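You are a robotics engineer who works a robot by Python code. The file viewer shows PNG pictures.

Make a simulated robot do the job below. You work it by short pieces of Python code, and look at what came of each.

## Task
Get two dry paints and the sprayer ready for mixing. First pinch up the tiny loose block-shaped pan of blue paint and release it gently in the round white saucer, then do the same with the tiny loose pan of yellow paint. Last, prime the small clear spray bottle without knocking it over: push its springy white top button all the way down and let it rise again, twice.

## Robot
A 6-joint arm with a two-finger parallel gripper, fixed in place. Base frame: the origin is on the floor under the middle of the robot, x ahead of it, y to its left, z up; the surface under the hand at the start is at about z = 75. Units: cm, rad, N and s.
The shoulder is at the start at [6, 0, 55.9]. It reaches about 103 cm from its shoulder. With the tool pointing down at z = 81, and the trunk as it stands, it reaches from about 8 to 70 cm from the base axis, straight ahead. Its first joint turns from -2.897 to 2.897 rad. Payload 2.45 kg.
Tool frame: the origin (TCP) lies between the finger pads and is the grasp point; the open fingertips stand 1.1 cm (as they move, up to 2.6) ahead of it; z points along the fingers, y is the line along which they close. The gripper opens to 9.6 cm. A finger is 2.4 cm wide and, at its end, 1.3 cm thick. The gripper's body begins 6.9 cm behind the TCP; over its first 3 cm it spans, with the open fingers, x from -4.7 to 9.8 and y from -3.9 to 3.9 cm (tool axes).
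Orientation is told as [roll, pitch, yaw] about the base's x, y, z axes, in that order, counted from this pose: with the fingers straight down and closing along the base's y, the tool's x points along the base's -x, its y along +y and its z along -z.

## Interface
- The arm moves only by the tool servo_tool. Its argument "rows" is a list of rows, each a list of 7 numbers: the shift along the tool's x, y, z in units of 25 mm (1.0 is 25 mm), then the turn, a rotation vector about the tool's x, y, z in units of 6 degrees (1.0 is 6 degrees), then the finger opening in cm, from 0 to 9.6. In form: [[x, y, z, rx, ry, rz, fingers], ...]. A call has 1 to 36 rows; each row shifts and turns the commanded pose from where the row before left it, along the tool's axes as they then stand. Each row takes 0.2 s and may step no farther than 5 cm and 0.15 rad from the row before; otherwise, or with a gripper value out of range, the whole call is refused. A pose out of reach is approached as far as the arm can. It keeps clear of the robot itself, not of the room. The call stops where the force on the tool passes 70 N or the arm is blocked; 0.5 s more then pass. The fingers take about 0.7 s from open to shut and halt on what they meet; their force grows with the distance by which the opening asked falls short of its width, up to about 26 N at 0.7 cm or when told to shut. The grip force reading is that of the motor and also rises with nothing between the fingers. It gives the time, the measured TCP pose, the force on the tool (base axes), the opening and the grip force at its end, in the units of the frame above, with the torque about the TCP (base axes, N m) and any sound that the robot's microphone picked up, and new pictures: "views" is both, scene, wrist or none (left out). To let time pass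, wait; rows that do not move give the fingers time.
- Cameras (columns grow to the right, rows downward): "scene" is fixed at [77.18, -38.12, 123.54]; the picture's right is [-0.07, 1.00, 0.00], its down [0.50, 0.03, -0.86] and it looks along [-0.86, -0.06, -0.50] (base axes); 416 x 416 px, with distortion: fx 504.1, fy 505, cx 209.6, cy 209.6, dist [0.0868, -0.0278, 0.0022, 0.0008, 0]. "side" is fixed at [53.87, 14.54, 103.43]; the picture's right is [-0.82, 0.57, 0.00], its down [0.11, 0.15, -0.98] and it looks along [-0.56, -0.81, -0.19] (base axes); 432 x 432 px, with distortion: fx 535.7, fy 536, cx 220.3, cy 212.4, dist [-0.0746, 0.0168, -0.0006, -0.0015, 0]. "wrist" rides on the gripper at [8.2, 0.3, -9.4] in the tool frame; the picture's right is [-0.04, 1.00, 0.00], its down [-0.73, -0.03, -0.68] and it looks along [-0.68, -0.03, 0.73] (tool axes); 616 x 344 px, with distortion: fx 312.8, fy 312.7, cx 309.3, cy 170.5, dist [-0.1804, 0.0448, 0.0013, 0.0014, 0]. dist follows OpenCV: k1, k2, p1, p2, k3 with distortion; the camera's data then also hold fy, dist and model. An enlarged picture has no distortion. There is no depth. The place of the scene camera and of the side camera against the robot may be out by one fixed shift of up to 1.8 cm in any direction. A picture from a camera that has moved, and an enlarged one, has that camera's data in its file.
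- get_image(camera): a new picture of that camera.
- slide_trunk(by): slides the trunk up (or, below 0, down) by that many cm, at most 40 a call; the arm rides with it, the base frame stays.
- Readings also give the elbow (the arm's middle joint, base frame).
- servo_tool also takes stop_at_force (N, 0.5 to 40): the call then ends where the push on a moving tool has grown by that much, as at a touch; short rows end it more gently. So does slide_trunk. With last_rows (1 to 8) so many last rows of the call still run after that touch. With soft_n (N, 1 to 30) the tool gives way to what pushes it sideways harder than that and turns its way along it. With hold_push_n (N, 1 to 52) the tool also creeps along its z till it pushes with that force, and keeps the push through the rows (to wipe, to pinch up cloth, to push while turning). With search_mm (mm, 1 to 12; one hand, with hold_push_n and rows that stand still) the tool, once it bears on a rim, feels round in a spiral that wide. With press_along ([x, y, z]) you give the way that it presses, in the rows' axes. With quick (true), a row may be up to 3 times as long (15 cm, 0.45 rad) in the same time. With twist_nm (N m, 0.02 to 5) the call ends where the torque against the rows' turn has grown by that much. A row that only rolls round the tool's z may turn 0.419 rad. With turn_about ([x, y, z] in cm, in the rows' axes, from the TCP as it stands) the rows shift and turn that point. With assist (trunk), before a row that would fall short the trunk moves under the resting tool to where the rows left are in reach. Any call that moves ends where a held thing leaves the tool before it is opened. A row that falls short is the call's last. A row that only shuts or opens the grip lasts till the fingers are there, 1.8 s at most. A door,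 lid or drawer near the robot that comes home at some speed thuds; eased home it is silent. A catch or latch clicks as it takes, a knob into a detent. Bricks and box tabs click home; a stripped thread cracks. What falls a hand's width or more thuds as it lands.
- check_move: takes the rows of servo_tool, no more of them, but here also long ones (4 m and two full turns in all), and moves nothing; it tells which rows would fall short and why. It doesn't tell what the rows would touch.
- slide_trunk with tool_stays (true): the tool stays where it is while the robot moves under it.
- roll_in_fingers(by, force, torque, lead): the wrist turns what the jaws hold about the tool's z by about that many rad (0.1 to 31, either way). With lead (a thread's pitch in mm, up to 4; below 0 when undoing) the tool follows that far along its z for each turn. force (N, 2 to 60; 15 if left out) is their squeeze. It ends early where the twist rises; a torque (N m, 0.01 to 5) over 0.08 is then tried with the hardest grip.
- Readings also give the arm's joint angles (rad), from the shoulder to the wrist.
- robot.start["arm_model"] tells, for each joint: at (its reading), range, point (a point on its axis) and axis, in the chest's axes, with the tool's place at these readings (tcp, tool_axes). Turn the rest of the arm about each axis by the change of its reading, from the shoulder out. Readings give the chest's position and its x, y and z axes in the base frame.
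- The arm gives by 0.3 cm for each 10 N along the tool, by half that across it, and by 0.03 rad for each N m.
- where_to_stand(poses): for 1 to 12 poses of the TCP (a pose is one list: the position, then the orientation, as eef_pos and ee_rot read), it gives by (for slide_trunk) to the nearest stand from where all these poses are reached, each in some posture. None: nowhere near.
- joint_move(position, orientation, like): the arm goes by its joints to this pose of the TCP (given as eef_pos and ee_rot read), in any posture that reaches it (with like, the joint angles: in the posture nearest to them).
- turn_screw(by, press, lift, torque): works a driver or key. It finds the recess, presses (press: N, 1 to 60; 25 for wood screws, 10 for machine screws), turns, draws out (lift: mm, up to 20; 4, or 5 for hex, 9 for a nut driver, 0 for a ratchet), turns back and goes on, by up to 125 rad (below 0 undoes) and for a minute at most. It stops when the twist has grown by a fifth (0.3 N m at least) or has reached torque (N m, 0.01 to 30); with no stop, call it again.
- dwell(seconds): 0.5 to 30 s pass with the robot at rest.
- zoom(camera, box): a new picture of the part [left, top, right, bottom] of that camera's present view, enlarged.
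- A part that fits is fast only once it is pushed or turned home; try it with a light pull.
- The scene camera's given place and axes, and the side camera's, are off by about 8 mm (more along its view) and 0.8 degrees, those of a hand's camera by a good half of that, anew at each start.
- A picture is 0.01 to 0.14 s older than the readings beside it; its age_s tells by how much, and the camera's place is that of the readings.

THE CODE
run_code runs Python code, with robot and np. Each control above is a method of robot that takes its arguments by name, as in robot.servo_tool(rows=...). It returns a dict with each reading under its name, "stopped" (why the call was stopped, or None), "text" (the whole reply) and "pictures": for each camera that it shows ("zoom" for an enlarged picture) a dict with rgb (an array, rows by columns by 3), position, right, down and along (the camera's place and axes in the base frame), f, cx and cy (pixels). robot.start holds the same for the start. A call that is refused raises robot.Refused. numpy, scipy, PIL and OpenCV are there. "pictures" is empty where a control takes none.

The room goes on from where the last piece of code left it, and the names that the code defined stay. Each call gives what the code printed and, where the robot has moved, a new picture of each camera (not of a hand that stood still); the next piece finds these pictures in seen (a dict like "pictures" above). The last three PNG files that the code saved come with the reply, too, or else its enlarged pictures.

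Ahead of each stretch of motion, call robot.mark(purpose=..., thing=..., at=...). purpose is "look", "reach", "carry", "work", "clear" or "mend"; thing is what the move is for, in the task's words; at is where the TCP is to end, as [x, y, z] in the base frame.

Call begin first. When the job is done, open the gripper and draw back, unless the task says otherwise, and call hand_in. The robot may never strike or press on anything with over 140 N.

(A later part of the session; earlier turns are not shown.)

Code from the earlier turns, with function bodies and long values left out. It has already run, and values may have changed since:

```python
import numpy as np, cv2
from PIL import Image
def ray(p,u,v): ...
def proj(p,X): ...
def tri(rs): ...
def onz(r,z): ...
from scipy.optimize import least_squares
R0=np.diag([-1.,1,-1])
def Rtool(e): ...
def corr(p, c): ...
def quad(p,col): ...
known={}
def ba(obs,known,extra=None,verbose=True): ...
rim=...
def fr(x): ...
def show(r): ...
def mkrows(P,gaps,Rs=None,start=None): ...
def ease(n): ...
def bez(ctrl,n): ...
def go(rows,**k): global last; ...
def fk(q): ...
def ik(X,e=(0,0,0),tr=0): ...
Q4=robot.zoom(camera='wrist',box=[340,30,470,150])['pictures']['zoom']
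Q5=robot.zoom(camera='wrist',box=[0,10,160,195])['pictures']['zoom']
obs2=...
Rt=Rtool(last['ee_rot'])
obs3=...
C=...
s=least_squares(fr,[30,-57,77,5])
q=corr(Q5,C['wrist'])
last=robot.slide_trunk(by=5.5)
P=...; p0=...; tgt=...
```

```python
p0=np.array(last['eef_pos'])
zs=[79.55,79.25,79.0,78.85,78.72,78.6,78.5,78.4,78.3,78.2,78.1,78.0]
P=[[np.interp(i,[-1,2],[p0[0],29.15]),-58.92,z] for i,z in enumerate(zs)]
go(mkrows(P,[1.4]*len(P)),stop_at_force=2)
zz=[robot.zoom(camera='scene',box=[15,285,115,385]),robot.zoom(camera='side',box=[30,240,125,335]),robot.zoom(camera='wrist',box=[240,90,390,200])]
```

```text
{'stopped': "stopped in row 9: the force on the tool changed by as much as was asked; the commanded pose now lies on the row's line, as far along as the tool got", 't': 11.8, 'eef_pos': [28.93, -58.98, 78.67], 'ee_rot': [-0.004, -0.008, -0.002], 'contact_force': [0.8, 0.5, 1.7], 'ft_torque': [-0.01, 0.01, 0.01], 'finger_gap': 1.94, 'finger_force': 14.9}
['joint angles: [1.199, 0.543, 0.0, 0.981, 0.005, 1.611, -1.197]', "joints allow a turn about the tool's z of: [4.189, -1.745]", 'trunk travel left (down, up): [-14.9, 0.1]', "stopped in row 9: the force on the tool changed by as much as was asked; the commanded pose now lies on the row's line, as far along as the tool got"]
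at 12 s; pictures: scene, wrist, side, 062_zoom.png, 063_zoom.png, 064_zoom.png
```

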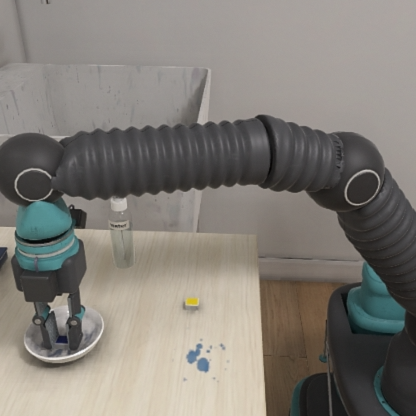

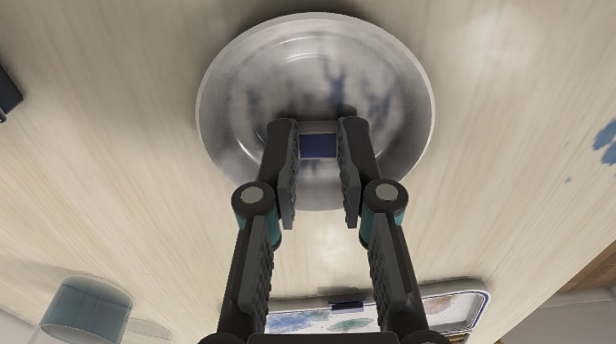

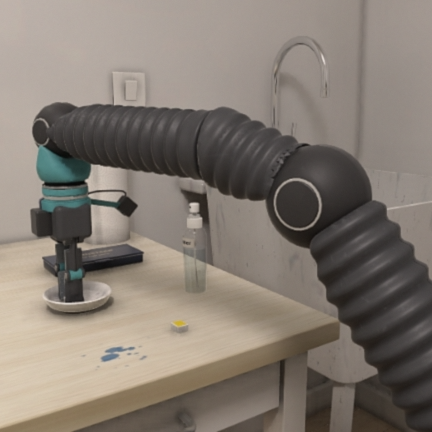

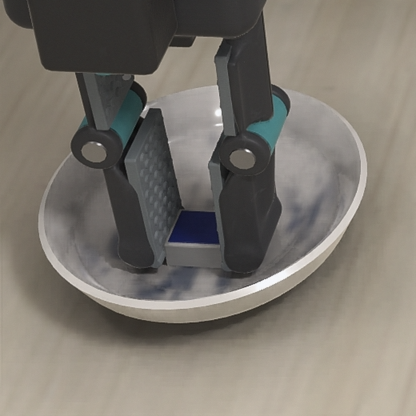

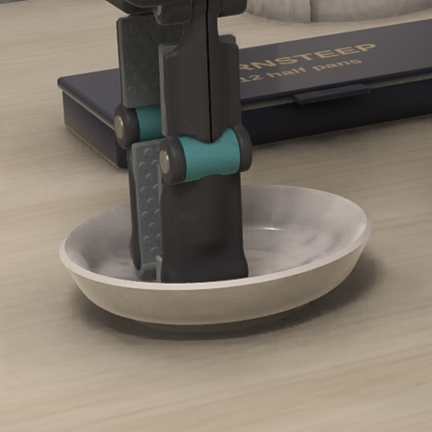

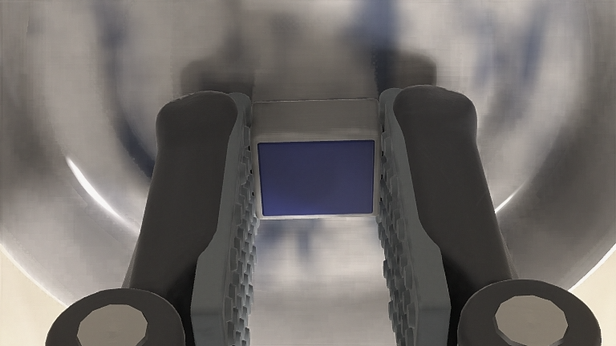

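```python
p0=np.array(last['eef_pos'])
robot.mark(purpose='clear',thing='pan of blue paint',at=[p0[0],p0[1],81.5])
go([[0,0,0,0,0,0,g] for g in (2.2,2.8)])
p0=np.array(last['eef_pos'])
robot.mark(purpose='reach',thing='pan of yellow paint',at=[20.03,-43.0,77.9])
tgt=np.array([20.03,-43.0,80.3])
P=np.vstack([bez([p0,p0+[0,0,4],p0+[0,0,6.5],[29,-45,84.5],[20.03,-43,84.5],tgt],16)])
cam=P+[-10,0,9]
print(np.c_[P,np.linalg.norm(cam[:,:2]-[10,-55],axis=1)])
gaps=np.interp(np.arange(16),[4,8],[2.8,3.4]); gaps=np.where(np.arange(16)<6,2.8,3.4)
if last['finger_gap']>2.5:
    go(mkrows(P,gaps,Rs=[Rtool(last['ee_rot'])]*5+[R0]*11))
zz=[robot.zoom(camera='scene',box=[15,285,115,385]),robot.zoom(camera='side',box=[135,260,225,350]),robot.zoom(camera='wrist',box=[240,60,390,170])]
Q=zz[2]['pictures']['zoom']; c,_=quad(Q,'yellow'); print(c,onz(ray(corr(Q,C['wrist']),*c),76.05))
```

```text
{'stopped': None, 't': 12.8, 'eef_pos': [28.93, -59.0, 78.64], 'ee_rot': [-0.004, -0.008, -0.002], 'contact_force': [-0.5, -0.1, 0.1], 'ft_torque': [0.02, -0.03, 0.0], 'finger_gap': 2.85, 'finger_force': 0.0}
['mean force: [0.46, 0.19, 0.25]', 'joint angles: [1.199, 0.543, 0.0, 0.981, 0.005, 1.613, -1.197]', "joints allow a turn about the tool's z of: [4.189, -1.745]", 'trunk travel left (down, up): [-14.9, 0.1]']
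[[ 28.93  -59.     78.909   9.785]
 [ 28.93  -58.98   79.668   9.777]
 [ 28.922 -58.789  80.83    9.693]
 [ 28.856 -58.009  82.127   9.354]
 [ 28.64  -56.508  83.099   8.77 ]
 [ 28.233 -54.621  83.689   8.242]
 [ 27.627 -52.573  84.015   8.004]
 [ 26.816 -50.499  84.143   8.168]
 [ 25.808 -48.51   84.103   8.709]
 [ 24.628 -46.711  83.904   9.493]
 [ 23.336 -45.204  83.534  10.349]
 [ 22.043 -44.073  82.97   11.117]
 [ 20.933 -43.37   82.196  11.668]
 [ 20.252 -43.068  81.292  11.935]
 [ 20.045 -43.004  80.568  11.996]
 [ 20.03  -43.     80.3    12.   ]]
{'stopped': None, 't': 16.2, 'eef_pos': [19.95, -42.96, 80.38], 'ee_rot': [0.002, 0.001, 0.006], 'contact_force': [0.4, -0.2, -0.4], 'ft_torque': [0.01, 0.0, 0.0], 'finger_gap': 3.47, 'finger_force': 0.0}
['joint angles: [1.253, 0.065, 0.0, 1.616, -0.002, 1.466, -1.26]', "joints allow a turn about the tool's z of: [4.189, -1.745]", 'trunk travel left (down, up): [-14.9, 0.1]']
[296.456 190.4  ] [ 20.096 -43.128  76.05 ]
at 16 s; pictures: scene, wrist, side, 068_zoom.png, 069_zoom.png, 070_zoom.png
```

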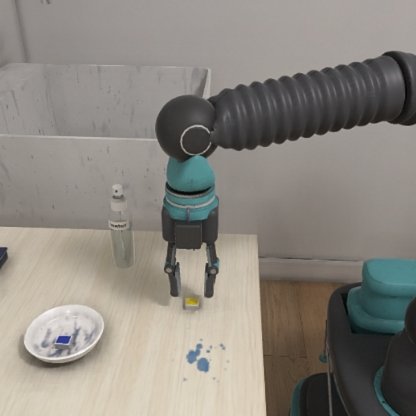

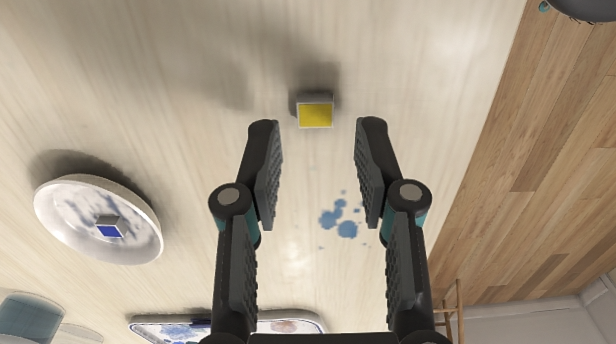

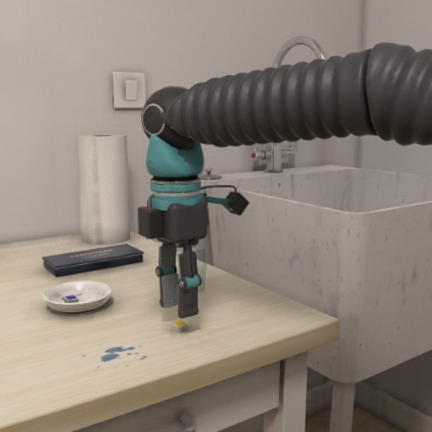

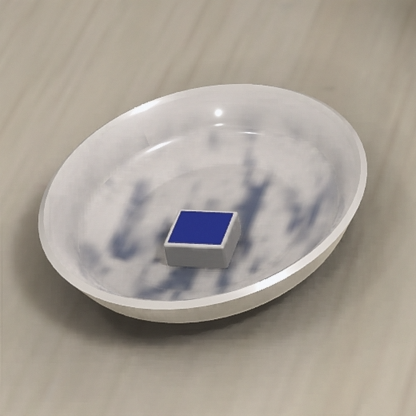

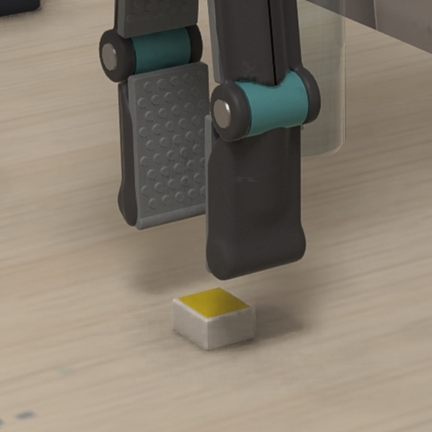

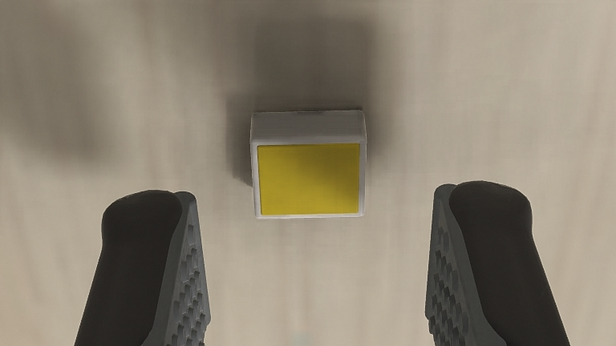

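```python
y=onz(ray(corr(Q,C['wrist']),309,180),76.05); print(y)
Z=zz[0]['pictures']['zoom']; c,_=quad(Z,'blue'); print('blue now',onz(ray(corr(Z,C['scene']),*c),76.75))
p0=np.array(last['eef_pos']); tgt=np.array([(y[0]+20.03)/2,-42.98,77.9])
robot.mark(purpose='reach',thing='pan of yellow paint',at=list(map(float,tgt)))
P=[p0+(tgt-p0)*t for t in (.25,.5,.75,.92,1)]
go(mkrows(P,[3.4]*5),stop_at_force=5)
if last['stopped'] is None:
    go([[0,0,0,0,0,0,g] for g in (2.5,1.4,1.4)])
zz=[robot.zoom(camera='scene',box=[145,245,235,335]),robot.zoom(camera='side',box=[135,265,225,355]),robot.zoom(camera='wrist',box=[240,90,390,200])]
```

```text
[ 19.898 -42.918  76.05 ]
blue now [ 29.115 -58.811  76.75 ]
{'stopped': None, 't': 17.6, 'eef_pos': [20.05, -42.91, 77.89], 'ee_rot': [0.002, 0.001, 0.006], 'contact_force': [0.2, -0.7, 0.4], 'ft_torque': [-0.02, -0.02, 0.0], 'finger_gap': 3.47, 'finger_force': 0.1}
['joint angles: [1.253, 0.068, 0.0, 1.674, -0.002, 1.403, -1.262]', "joints allow a turn about the tool's z of: [4.189, -1.745]", 'trunk travel left (down, up): [-14.9, 0.1]']
{'stopped': None, 't': 19.2, 'eef_pos': [20.05, -42.89, 77.88], 'ee_rot': [0.002, 0.003, 0.006], 'contact_force': [-0.5, 0.3, 0.3], 'ft_torque': [0.01, 0.0, -0.01], 'finger_gap': 1.91, 'finger_force': 15.1}
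['mean force: [-0.14, 0.05, 0.03]', 'joint angles: [1.253, 0.068, 0.0, 1.674, -0.002, 1.403, -1.262]', "joints allow a turn about the tool's z of: [4.189, -1.745]", 'trunk travel left (down, up): [-14.9, 0.1]']
at 19 s; pictures: scene, wrist, side, 074_zoom.png, 075_zoom.png, 076_zoom.png
```

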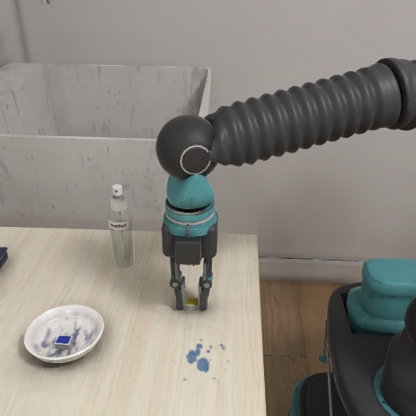

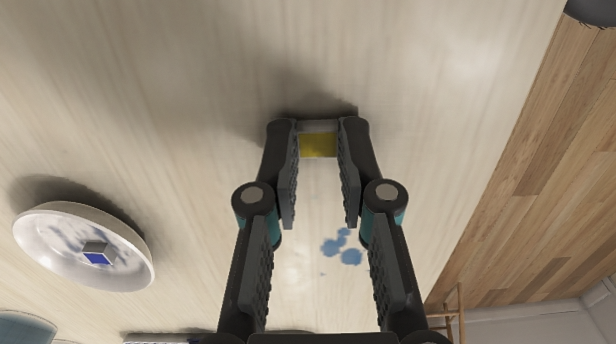

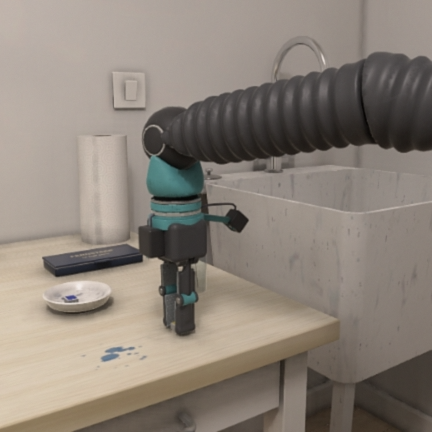

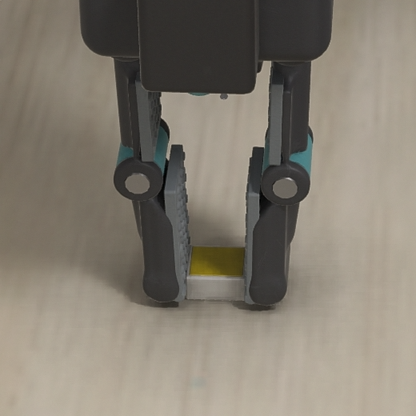

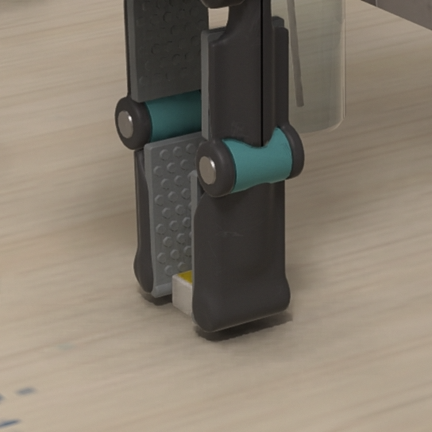

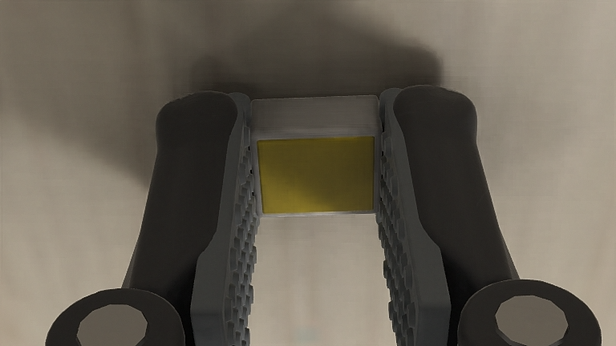

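```python
robot.mark(purpose='carry',thing='pan of yellow paint',at=[26.75,-58.9,78.6])
p0=np.array(last['eef_pos']); tgt=np.array([26.75,-58.9,79.9])
P=bez([p0,p0+[0,0,5],[25,-44,84],[27,-55,84],[26.75,-58.9,84.5],tgt],15)
print(np.c_[P,np.linalg.norm(P[:,:2]-[20,-55],axis=1),np.linalg.norm(P[:,:2]-[28,-58.9],axis=1)])
go(mkrows(P,[1.4]*15,Rs=[R0]*15))
zz=[robot.zoom(camera='scene',box=[15,275,115,375]),robot.zoom(camera='side',box=[30,240,125,335]),robot.zoom(camera='wrist',box=[170,50,460,240])]
```

```text
[[ 20.057 -42.892  78.172  12.108  17.871]
 [ 20.154 -42.924  78.985  12.077  17.799]
 [ 20.539 -43.117  80.173  11.896  17.458]
 [ 21.362 -43.748  81.424  11.334  16.543]
 [ 22.451 -44.978  82.4    10.318  14.987]
 [ 23.538 -46.678  83.045   9.043  13.011]
 [ 24.498 -48.668  83.437   7.767  10.815]
 [ 25.291 -50.802  83.634   6.754   8.539]
 [ 25.909 -52.96   83.656   6.251   6.298]
 [ 26.353 -55.027  83.477   6.353   4.209]
 [ 26.627 -56.865  83.014   6.885   2.454]
 [ 26.741 -58.213  82.124   7.467   1.434]
 [ 26.753 -58.782  81.004   7.74    1.252]
 [ 26.75  -58.893  80.192   7.793   1.25 ]
 [ 26.75  -58.9    79.9     7.796   1.25 ]]
{'stopped': None, 't': 22.6, 'eef_pos': [26.72, -59.07, 79.83], 'ee_rot': [-0.002, 0.003, 0.0], 'contact_force': [-0.8, -0.1, 0.1], 'ft_torque': [-0.01, -0.02, 0.04], 'finger_gap': 1.91, 'finger_force': 15.1}
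['joint angles: [1.232, 0.532, 0.0, 0.967, -0.003, 1.642, -1.23]', "joints allow a turn about the tool's z of: [4.189, -1.745]", 'trunk travel left (down, up): [-14.9, 0.1]']
at 23 s; pictures: scene, wrist, side, 079_zoom.png, 080_zoom.png, 081_zoom.png
```

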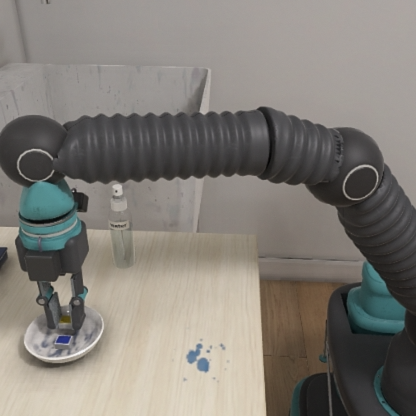

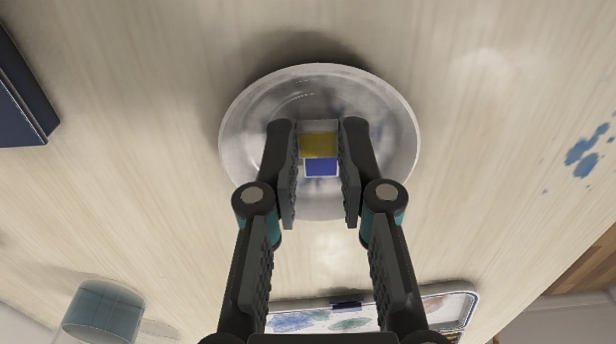

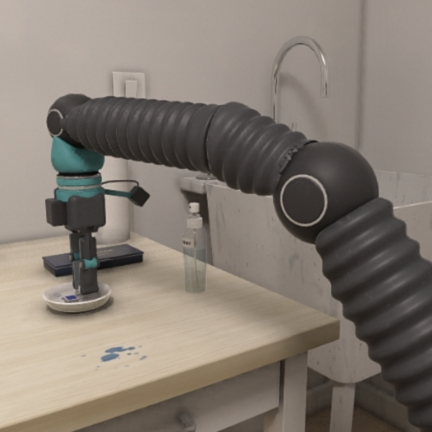

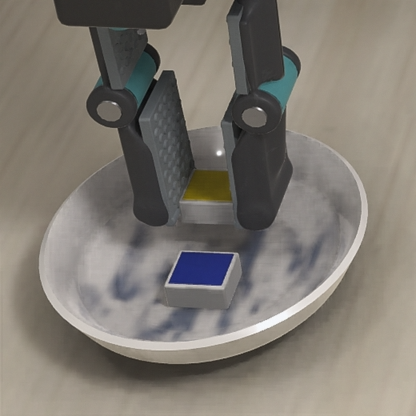

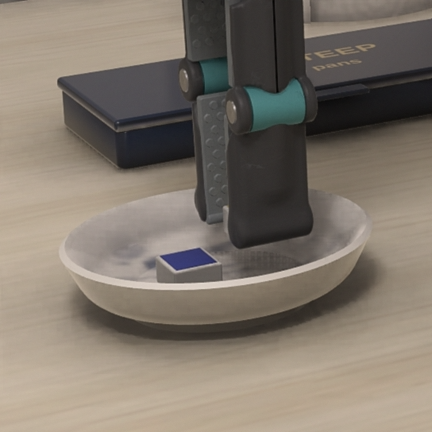

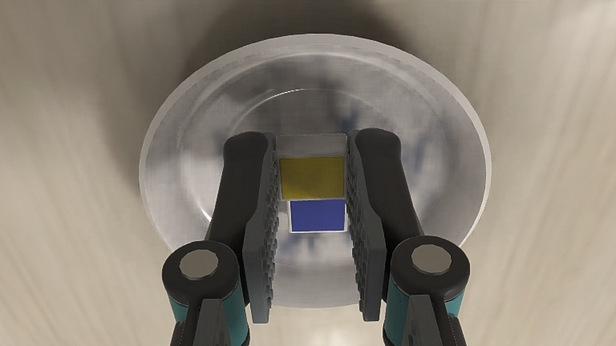

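```python
p0=np.array(last['eef_pos'])
zs=[79.5,79.2,78.97,78.82,78.7,78.6,78.5,78.4,78.3,78.2,78.1]
P=[[26.72,np.interp(i,[-1,2],[p0[1],-58.95]),z] for i,z in enumerate(zs)]
go(mkrows(P,[1.4]*len(P)),stop_at_force=2)
zz=[robot.zoom(camera='scene',box=[15,285,115,385]),robot.zoom(camera='side',box=[30,240,125,335]),robot.zoom(camera='side',box=[160,185,230,255])]
```

```text
{'stopped': "stopped in row 8: the force on the tool changed by as much as was asked; the commanded pose now lies on the row's line, as far along as the tool got", 't': 24.8, 'eef_pos': [26.7, -58.94, 78.58], 'ee_rot': [-0.002, 0.003, 0.0], 'contact_force': [-1.0, 0.2, 1.3], 'ft_torque': [0.04, 0.01, 0.03], 'finger_gap': 1.91, 'finger_force': 15.2}
['joint angles: [1.23, 0.52, 0.0, 1.019, -0.003, 1.602, -1.23]', "joints allow a turn about the tool's z of: [4.189, -1.745]", 'trunk travel left (down, up): [-14.9, 0.1]', "stopped in row 8: the force on the tool changed by as much as was asked; the commanded pose now lies on the row's line, as far along as the tool got"]
at 25 s; pictures: scene, wrist, side, 084_zoom.png, 085_zoom.png, 086_zoom.png
```

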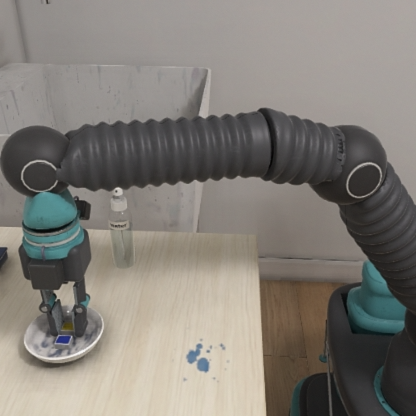

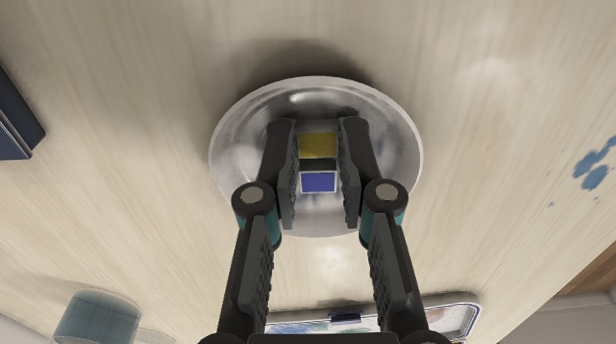

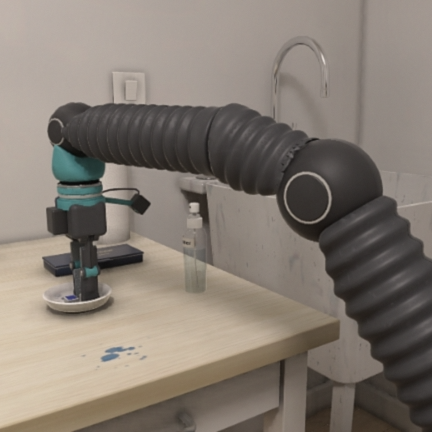

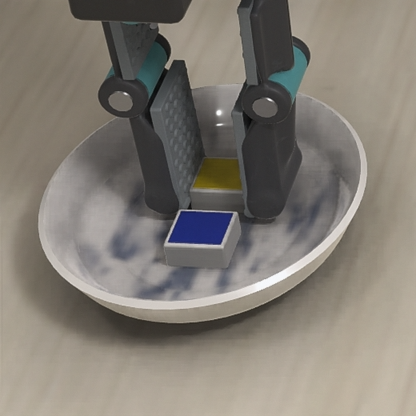

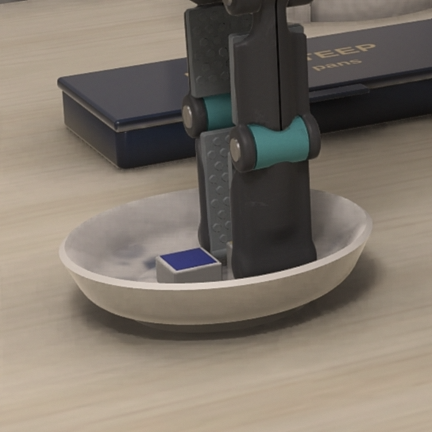

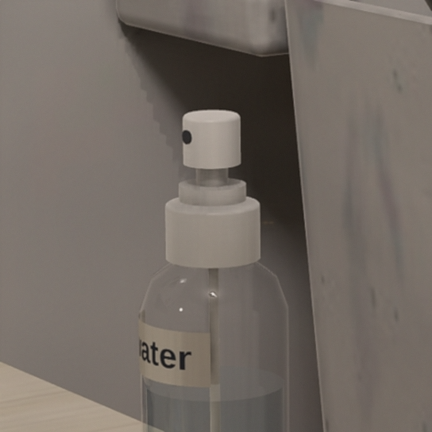

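```python
B0=zz[2]['pictures']['zoom']
S=robot.start['pictures']
print('sink corner',tri([ray(corr(S['scene'],C['scene']),193,138),ray(corr(S['side'],C['side']),355,212)]))
p0=np.array(last['eef_pos']); tgt=np.array([9.98,-54.96,93.2])
P=bez([p0,p0+[0,0,6],p0+[0,0,9],[21,-53,93.5],[17,-54,94.2],tgt],16)
print(np.c_[P,[ik(p,tr=5.5)[4] for p in P],np.linalg.norm(P[:,:2]-[10,-55],axis=1)])
gaps=[2.8]*5+[2.0,1.3,0]+[0]*8
print(robot.check_move(rows=mkrows(P,gaps,Rs=[R0]*16))['text'])
```

```text
sink corner (array([-16.783, -45.877,  86.443]), [0.05, 0.05])
[[ 26.7   -58.94   78.882   1.612  17.158]
 [ 26.697 -58.936  79.737   1.637  17.154]
 [ 26.663 -58.903  81.063   1.676  17.114]
 [ 26.512 -58.759  82.772   1.727  16.935]
 [ 26.089 -58.383  84.725   1.782  16.441]
 [ 25.264 -57.72   86.734   1.832  15.505]
 [ 24.022 -56.856  88.633   1.873  14.144]
 [ 22.409 -55.944  90.324   1.905  12.445]
 [ 20.488 -55.146  91.723   1.928  10.489]
 [ 18.351 -54.606  92.737   1.944   8.36 ]
 [ 16.165 -54.398  93.31    1.952   6.194]
 [ 14.139 -54.454  93.501   1.953   4.175]
 [ 12.427 -54.628  93.464   1.95    2.456]
 [ 11.117 -54.802  93.346   1.946   1.134]
 [ 10.277 -54.919  93.241   1.942   0.288]
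 [  9.98  -54.96   93.2     1.941   0.045]]
every row is in reach
at 25 s; pictures: scene, wrist, side
```

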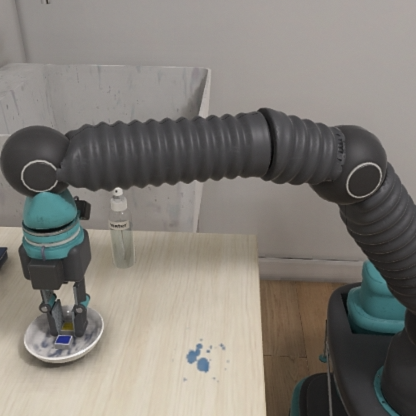

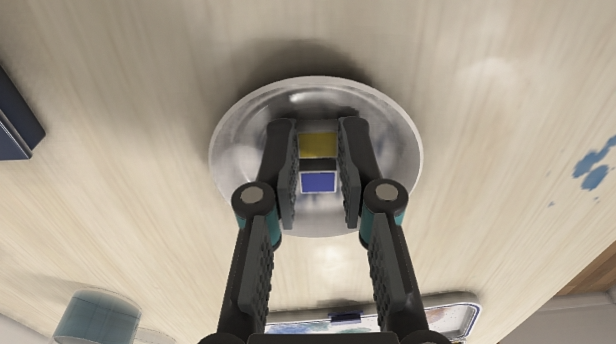

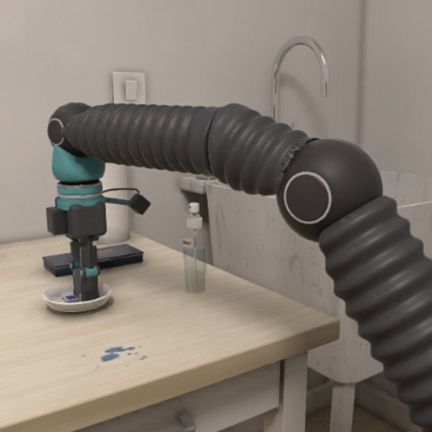

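```python
robot.mark(purpose='clear',thing='pan of yellow paint',at=[26.7,-58.9,82])
go([[0,0,0,0,0,0,g] for g in (2.2,2.8)])
if last['finger_gap']>2.5:
    robot.mark(purpose='reach',thing='top button of the spray bottle',at=[9.98,-54.96,93.2])
    go(mkrows(P,gaps,Rs=[R0]*16))
zz=[robot.zoom(camera='scene',box=[80,145,155,220]),robot.zoom(camera='side',box=[160,165,230,235]),robot.zoom(camera='wrist',box=[230,50,400,190])]
```

```text
{'stopped': None, 't': 25.8, 'eef_pos': [26.7, -58.97, 78.55], 'ee_rot': [0.0, 0.003, 0.0], 'contact_force': [0.0, -0.1, 0.0], 'ft_torque': [-0.01, -0.01, 0.01], 'finger_gap': 2.86, 'finger_force': 0.0}
['mean force: [0.08, 0.2, 0.3]', 'joint angles: [1.23, 0.52, 0.0, 1.018, -0.003, 1.602, -1.23]', "joints allow a turn about the tool's z of: [4.189, -1.745]", 'trunk travel left (down, up): [-14.9, 0.1]']
{'stopped': None, 't': 29.3, 'eef_pos': [10.0, -54.91, 93.19], 'ee_rot': [-0.002, -0.003, -0.002], 'contact_force': [0.2, 0.0, 0.0], 'ft_torque': [0.0, -0.03, 0.0], 'finger_gap': 0.0, 'finger_force': 19.4}
['joint angles: [1.499, 0.419, 0.0, 0.784, 0.003, 1.936, -1.497]', "joints allow a turn about the tool's z of: [4.363, -1.396]", 'trunk travel left (down, up): [-14.9, 0.1]']
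at 29 s; pictures: scene, wrist, side, 092_zoom.png, 093_zoom.png, 094_zoom.png
```

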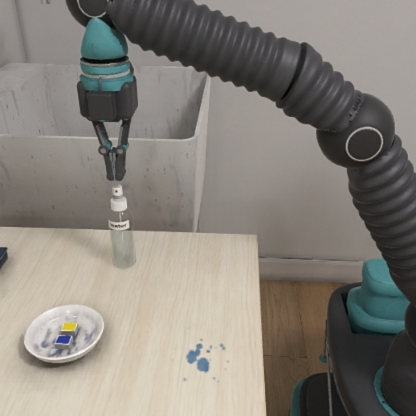

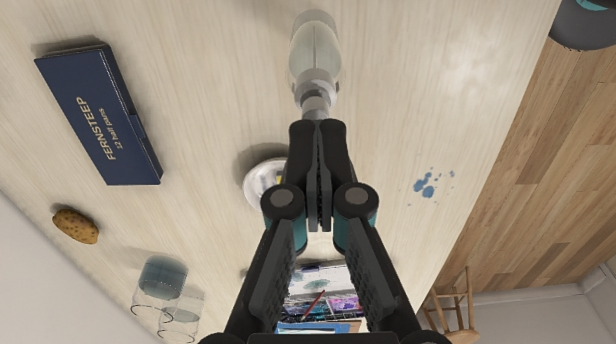

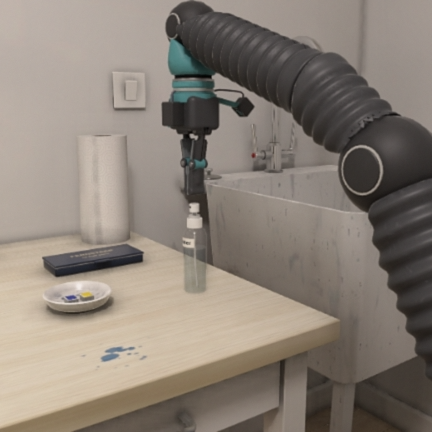

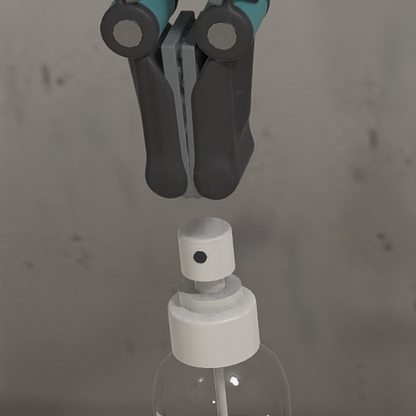

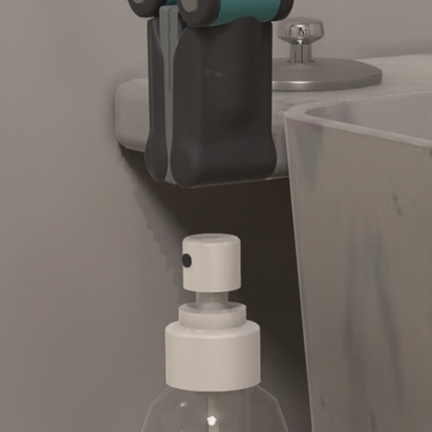

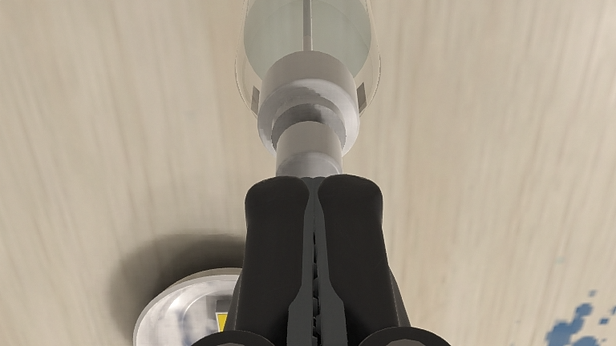

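```python
Bup=zz[1]['pictures']['zoom']
robot.mark(purpose='work',thing='top button of the spray bottle',at=[9.99,-54.96,90.75])
p0=np.array(last['eef_pos'])
zs=[92.8,92.35,92.0,91.75,91.5,91.25,91.05,90.88,90.75]
P=[[9.99,-54.96,z] for z in zs]
rows=mkrows(P,[0]*len(P))+[[0]*7]*2
go(rows,stop_at_force=32)
zz=[robot.zoom(camera='scene',box=[80,145,155,220]),robot.zoom(camera='side',box=[160,165,230,235]),robot.zoom(camera='side',box=[140,190,250,300])]
```

```text
{'stopped': None, 't': 31.8, 'eef_pos': [10.0, -54.96, 91.24], 'ee_rot': [-0.008, -0.001, -0.001], 'contact_force': [-1.3, -1.6, 12.5], 'ft_torque': [-0.05, 0.02, -0.01], 'finger_gap': 0.0, 'finger_force': 19.8}
['mean force: [-0.44, -1.45, 12.79]', 'joint angles: [1.497, 0.382, 0.0, 0.901, 0.002, 1.852, -1.497]', "joints allow a turn about the tool's z of: [4.363, -1.396]", 'trunk travel left (down, up): [-14.9, 0.1]', 'heard: click']
at 32 s; pictures: scene, wrist, side, 097_zoom.png, 098_zoom.png, 099_zoom.png
```

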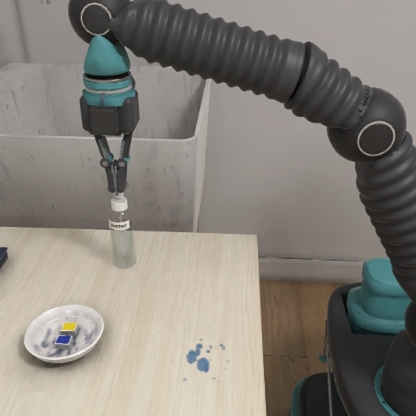

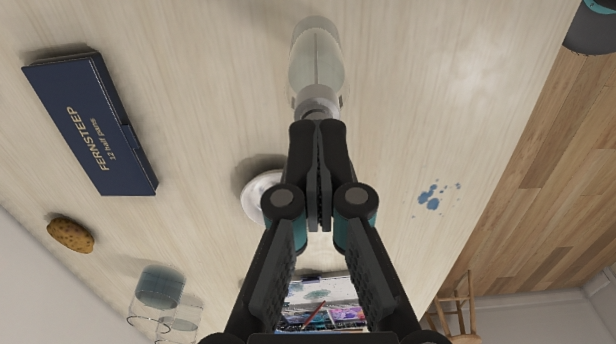

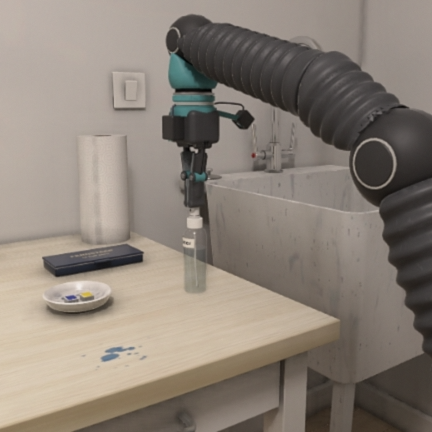

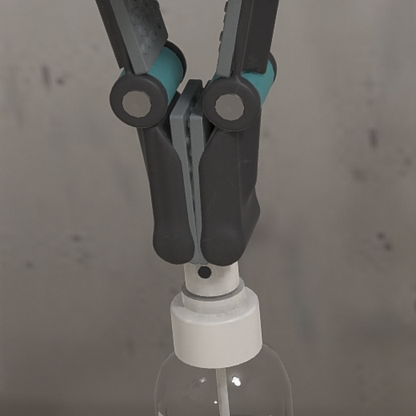

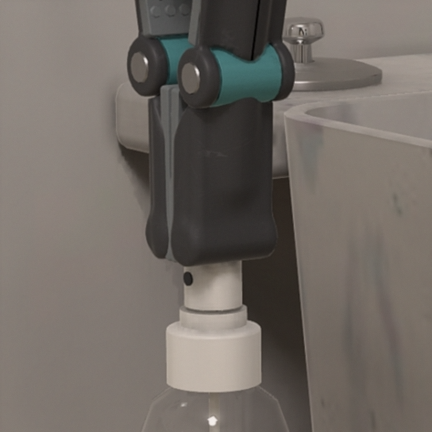

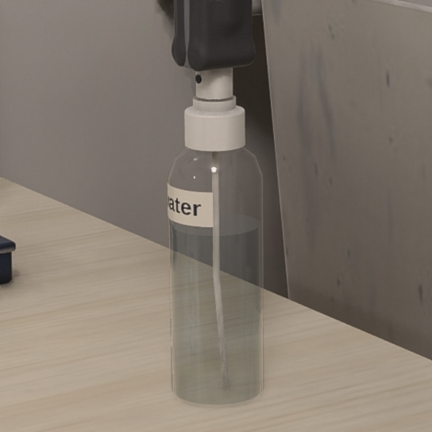

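```python
def noz(p):
    g=cv2.cvtColor(p['rgb'],cv2.COLOR_RGB2GRAY); return g
Bd1=zz[1]['pictures']['zoom']
go([[0,-0.04/2.5,0.11/2.5,0,0,0,0]]*2+[[0]*7]*2,stop_at_force=15)
zz=[robot.zoom(camera='scene',box=[80,145,155,220]),robot.zoom(camera='side',box=[160,165,230,235])]
Bd2=zz[1]['pictures']['zoom']
im=np.hstack([b['rgb'][215:400,150:280] for b in (Bup,Bd1,Bd2)])
Image.fromarray(zz[0]['pictures']['zoom']['rgb']).save('sc.png')
Image.fromarray(cv2.resize(im,None,fx=3,fy=3,interpolation=cv2.INTER_CUBIC)).save('cmp.png')
```

```text
{'stopped': None, 't': 32.8, 'eef_pos': [9.98, -54.91, 91.11], 'ee_rot': [-0.008, -0.003, -0.001], 'contact_force': [-0.5, -0.9, 13.4], 'ft_torque': [-0.02, -0.02, 0.01], 'finger_gap': 0.0, 'finger_force': 19.6}
['mean force: [-0.14, -1.13, 13.61]', 'joint angles: [1.499, 0.382, 0.0, 0.901, 0.002, 1.85, -1.497]', "joints allow a turn about the tool's z of: [4.363, -1.396]", 'trunk travel left (down, up): [-14.9, 0.1]']
at 33 s; pictures: scene, wrist, side, sc.png, cmp.png
```

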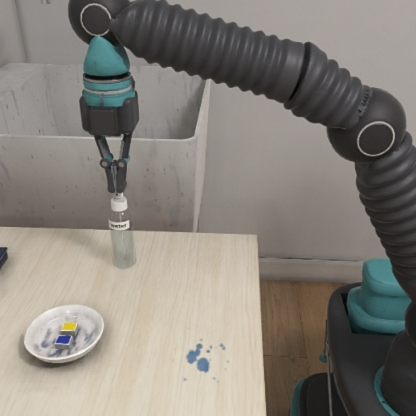

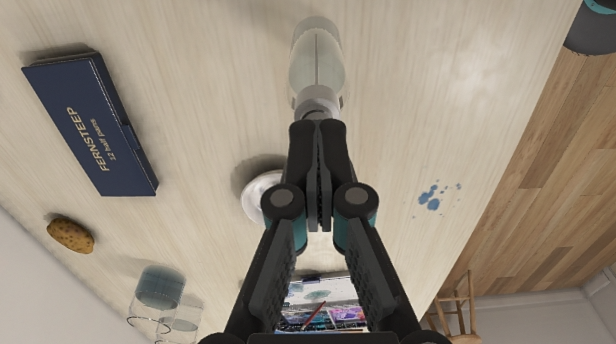

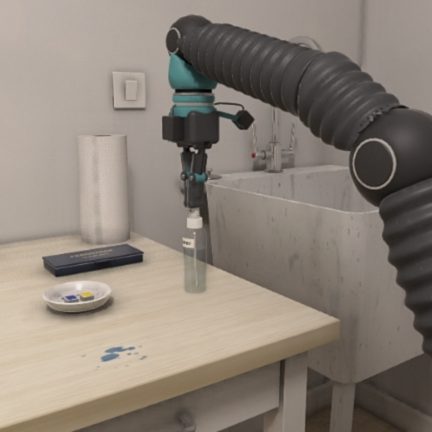

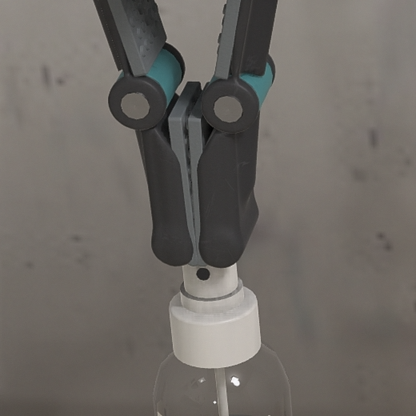

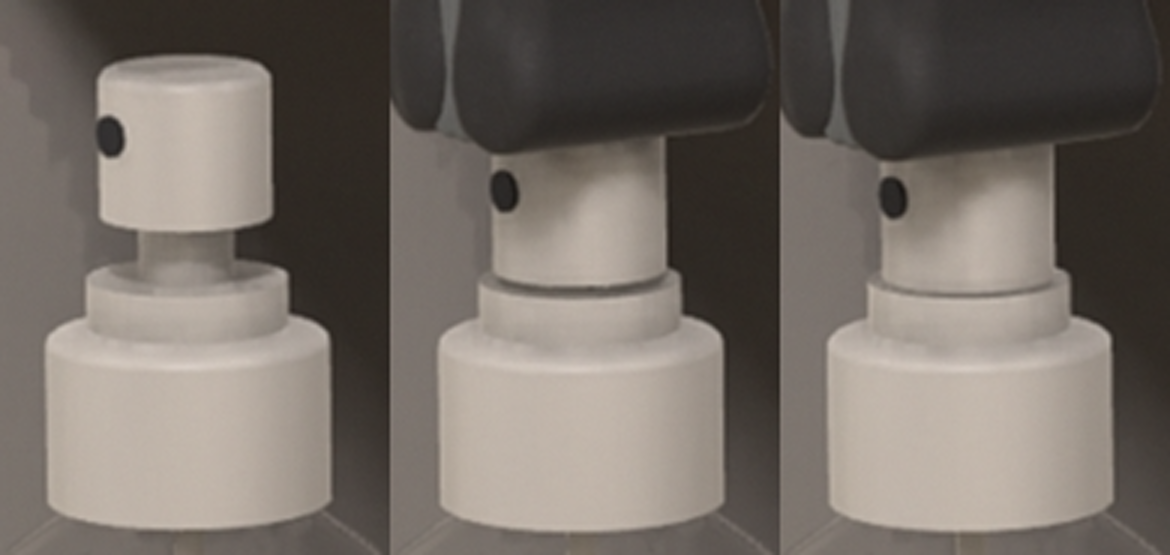

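```python
go([[0,-0.015/2.5,0.16/2.5,0,0,0,0]]*2+[[0]*7]*2,stop_at_force=15)
zz=[robot.zoom(camera='scene',box=[80,145,155,220]),robot.zoom(camera='side',box=[160,165,230,235])]
Bd3=zz[1]['pictures']['zoom']
im=np.hstack([b['rgb'][215:400,150:280] for b in (Bup,Bd2,Bd3)])
Image.fromarray(zz[0]['pictures']['zoom']['rgb']).save('sc.png')
Image.fromarray(cv2.resize(im,None,fx=3,fy=3,interpolation=cv2.INTER_CUBIC)).save('cmp.png')
```

```text
{'stopped': None, 't': 33.8, 'eef_pos': [9.99, -55.04, 91.03], 'ee_rot': [-0.01, -0.003, -0.001], 'contact_force': [0.0, -0.4, 18.3], 'ft_torque': [-0.03, 0.04, 0.01], 'finger_gap': 0.0, 'finger_force': 20.4}
['mean force: [-0.04, -1.12, 18.19]', 'joint angles: [1.499, 0.38, 0.0, 0.908, 0.002, 1.843, -1.497]', "joints allow a turn about the tool's z of: [4.363, -1.396]", 'trunk travel left (down, up): [-14.9, 0.1]']
at 34 s; pictures: scene, wrist, side, sc.png, cmp.png
```

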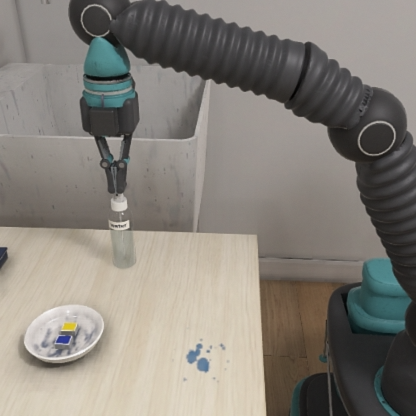

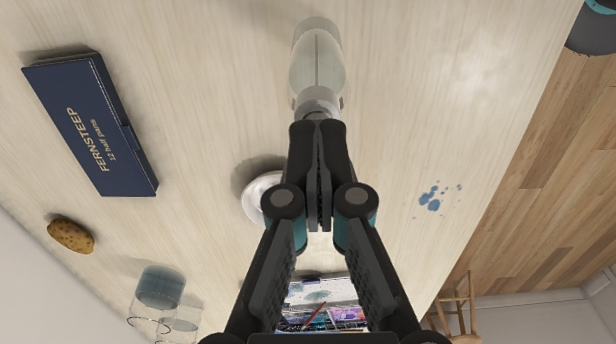

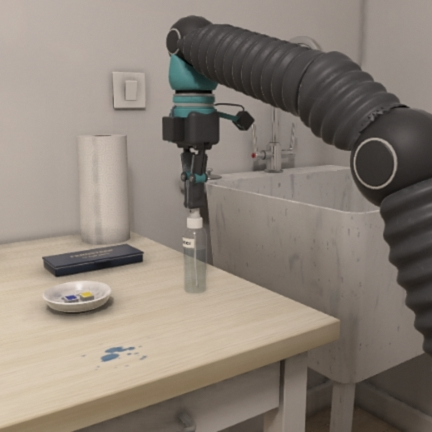

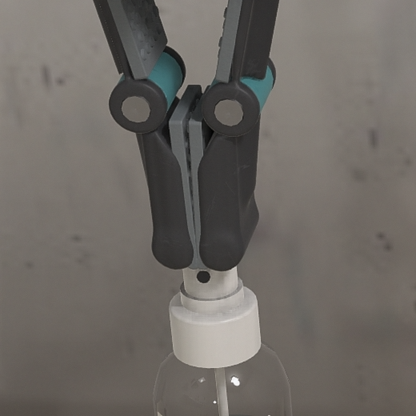

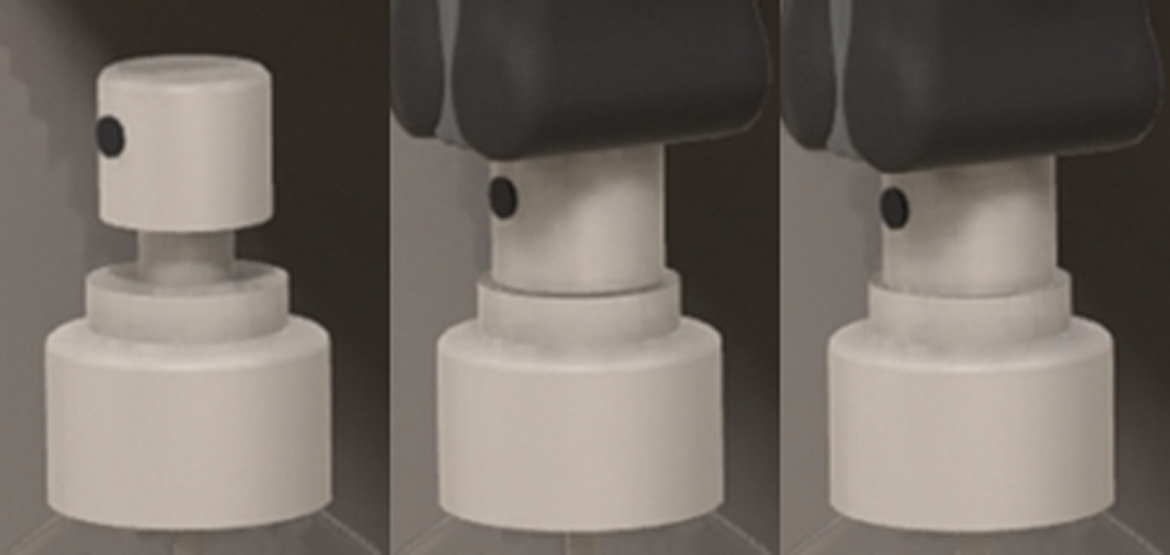

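```python
robot.mark(purpose='work',thing='top button of the spray bottle',at=[9.99,-55.0,92.2])
go([[0,0,-d/2.5,0,0,0,0] for d in (.35,.45,.45,.45,.3)])
zz=[robot.zoom(camera='scene',box=[80,145,155,220]),robot.zoom(camera='side',box=[160,165,230,235])]
Bu2=zz[1]['pictures']['zoom']
im=np.hstack([b['rgb'][200:400,150:280] for b in (Bup,Bd3,Bu2)])
Image.fromarray(zz[0]['pictures']['zoom']['rgb']).save('sc.png')
Image.fromarray(cv2.resize(im,None,fx=3,fy=3,interpolation=cv2.INTER_CUBIC)).save('cmp.png')
```

```text
{'stopped': None, 't': 35.1, 'eef_pos': [9.96, -55.0, 92.17], 'ee_rot': [-0.002, -0.002, -0.001], 'contact_force': [0.1, 0.3, 0.3], 'ft_torque': [0.01, 0.0, 0.01], 'finger_gap': 0.0, 'finger_force': 19.2}
['joint angles: [1.499, 0.407, 0.0, 0.831, 0.003, 1.901, -1.497]', "joints allow a turn about the tool's z of: [4.363, -1.396]", 'trunk travel left (down, up): [-14.9, 0.1]']
at 35 s; pictures: scene, wrist, side, sc.png, cmp.png
```

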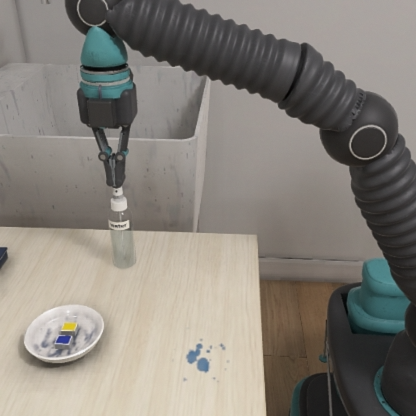

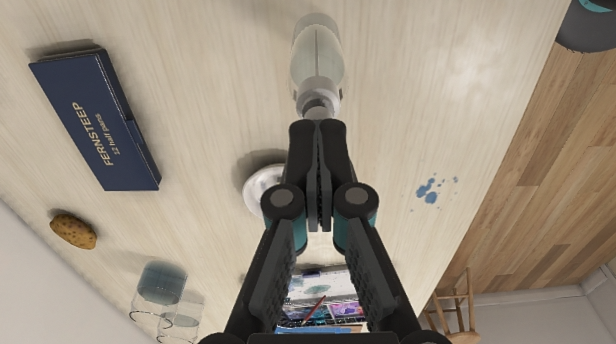

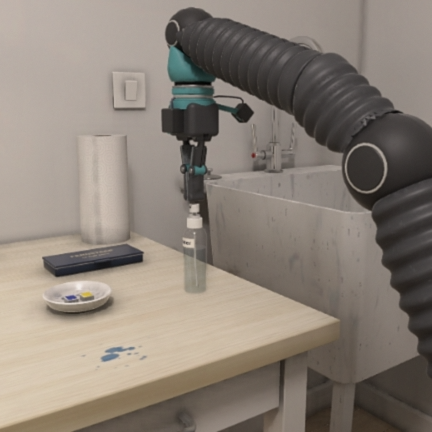

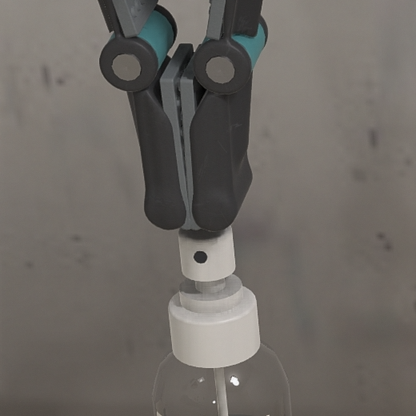

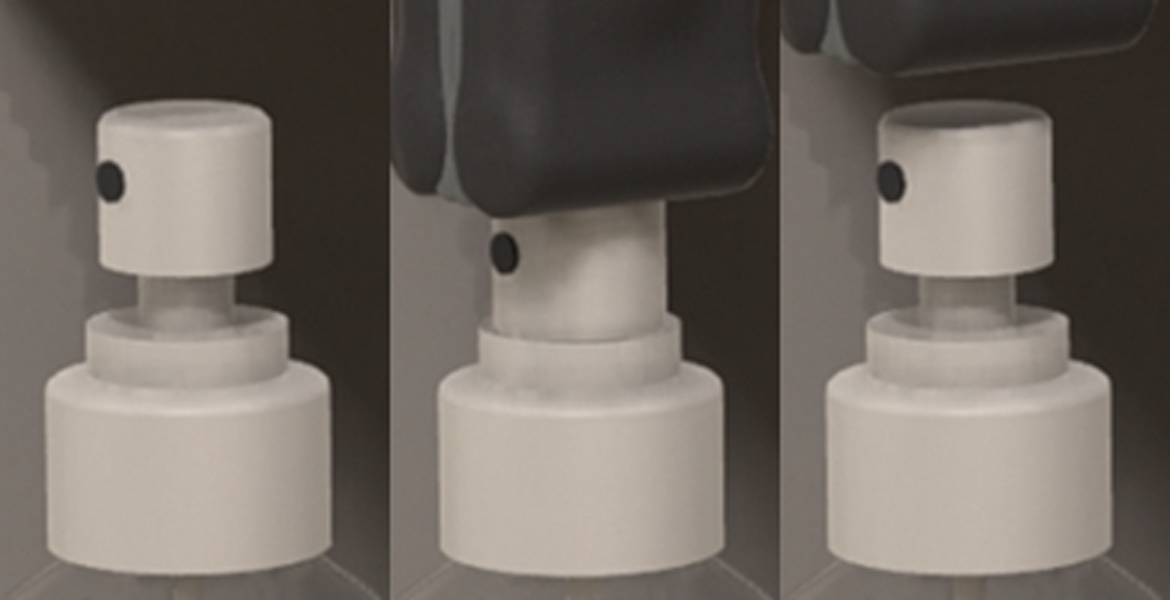

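```python
robot.mark(purpose='work',thing='top button of the spray bottle',at=[9.99,-55.0,91.0])
go([[0,y/2.5,d/2.5,0,0,0,0] for y,d in ((0,.3),(0,.33),(-.025,.35),(-.03,.35),(-.025,.33),(-.02,.27),(-.01,.17))]+[[0]*7]*2,stop_at_force=32)
zz=[robot.zoom(camera='scene',box=[80,145,155,220]),robot.zoom(camera='side',box=[160,165,230,235])]
Bd4=zz[1]['pictures']['zoom']
im=np.hstack([b['rgb'][200:400,150:280] for b in (Bup,Bd3,Bd4)])
Image.fromarray(zz[0]['pictures']['zoom']['rgb']).save('sc.png')
Image.fromarray(cv2.resize(im,None,fx=3,fy=3,interpolation=cv2.INTER_CUBIC)).save('cmp.png')
```

```text
{'stopped': None, 't': 37.1, 'eef_pos': [9.93, -55.07, 90.98], 'ee_rot': [-0.01, -0.005, -0.002], 'contact_force': [0.5, -1.1, 20.8], 'ft_torque': [-0.02, 0.02, -0.01], 'finger_gap': 0.0, 'finger_force': 19.7}
['mean force: [-0.12, -1.6, 21.45]', 'joint angles: [1.499, 0.382, 0.0, 0.904, 0.002, 1.845, -1.497]', "joints allow a turn about the tool's z of: [4.363, -1.396]", 'trunk travel left (down, up): [-14.9, 0.1]', 'heard: click']
at 37 s; pictures: scene, wrist, side, sc.png, cmp.png
```

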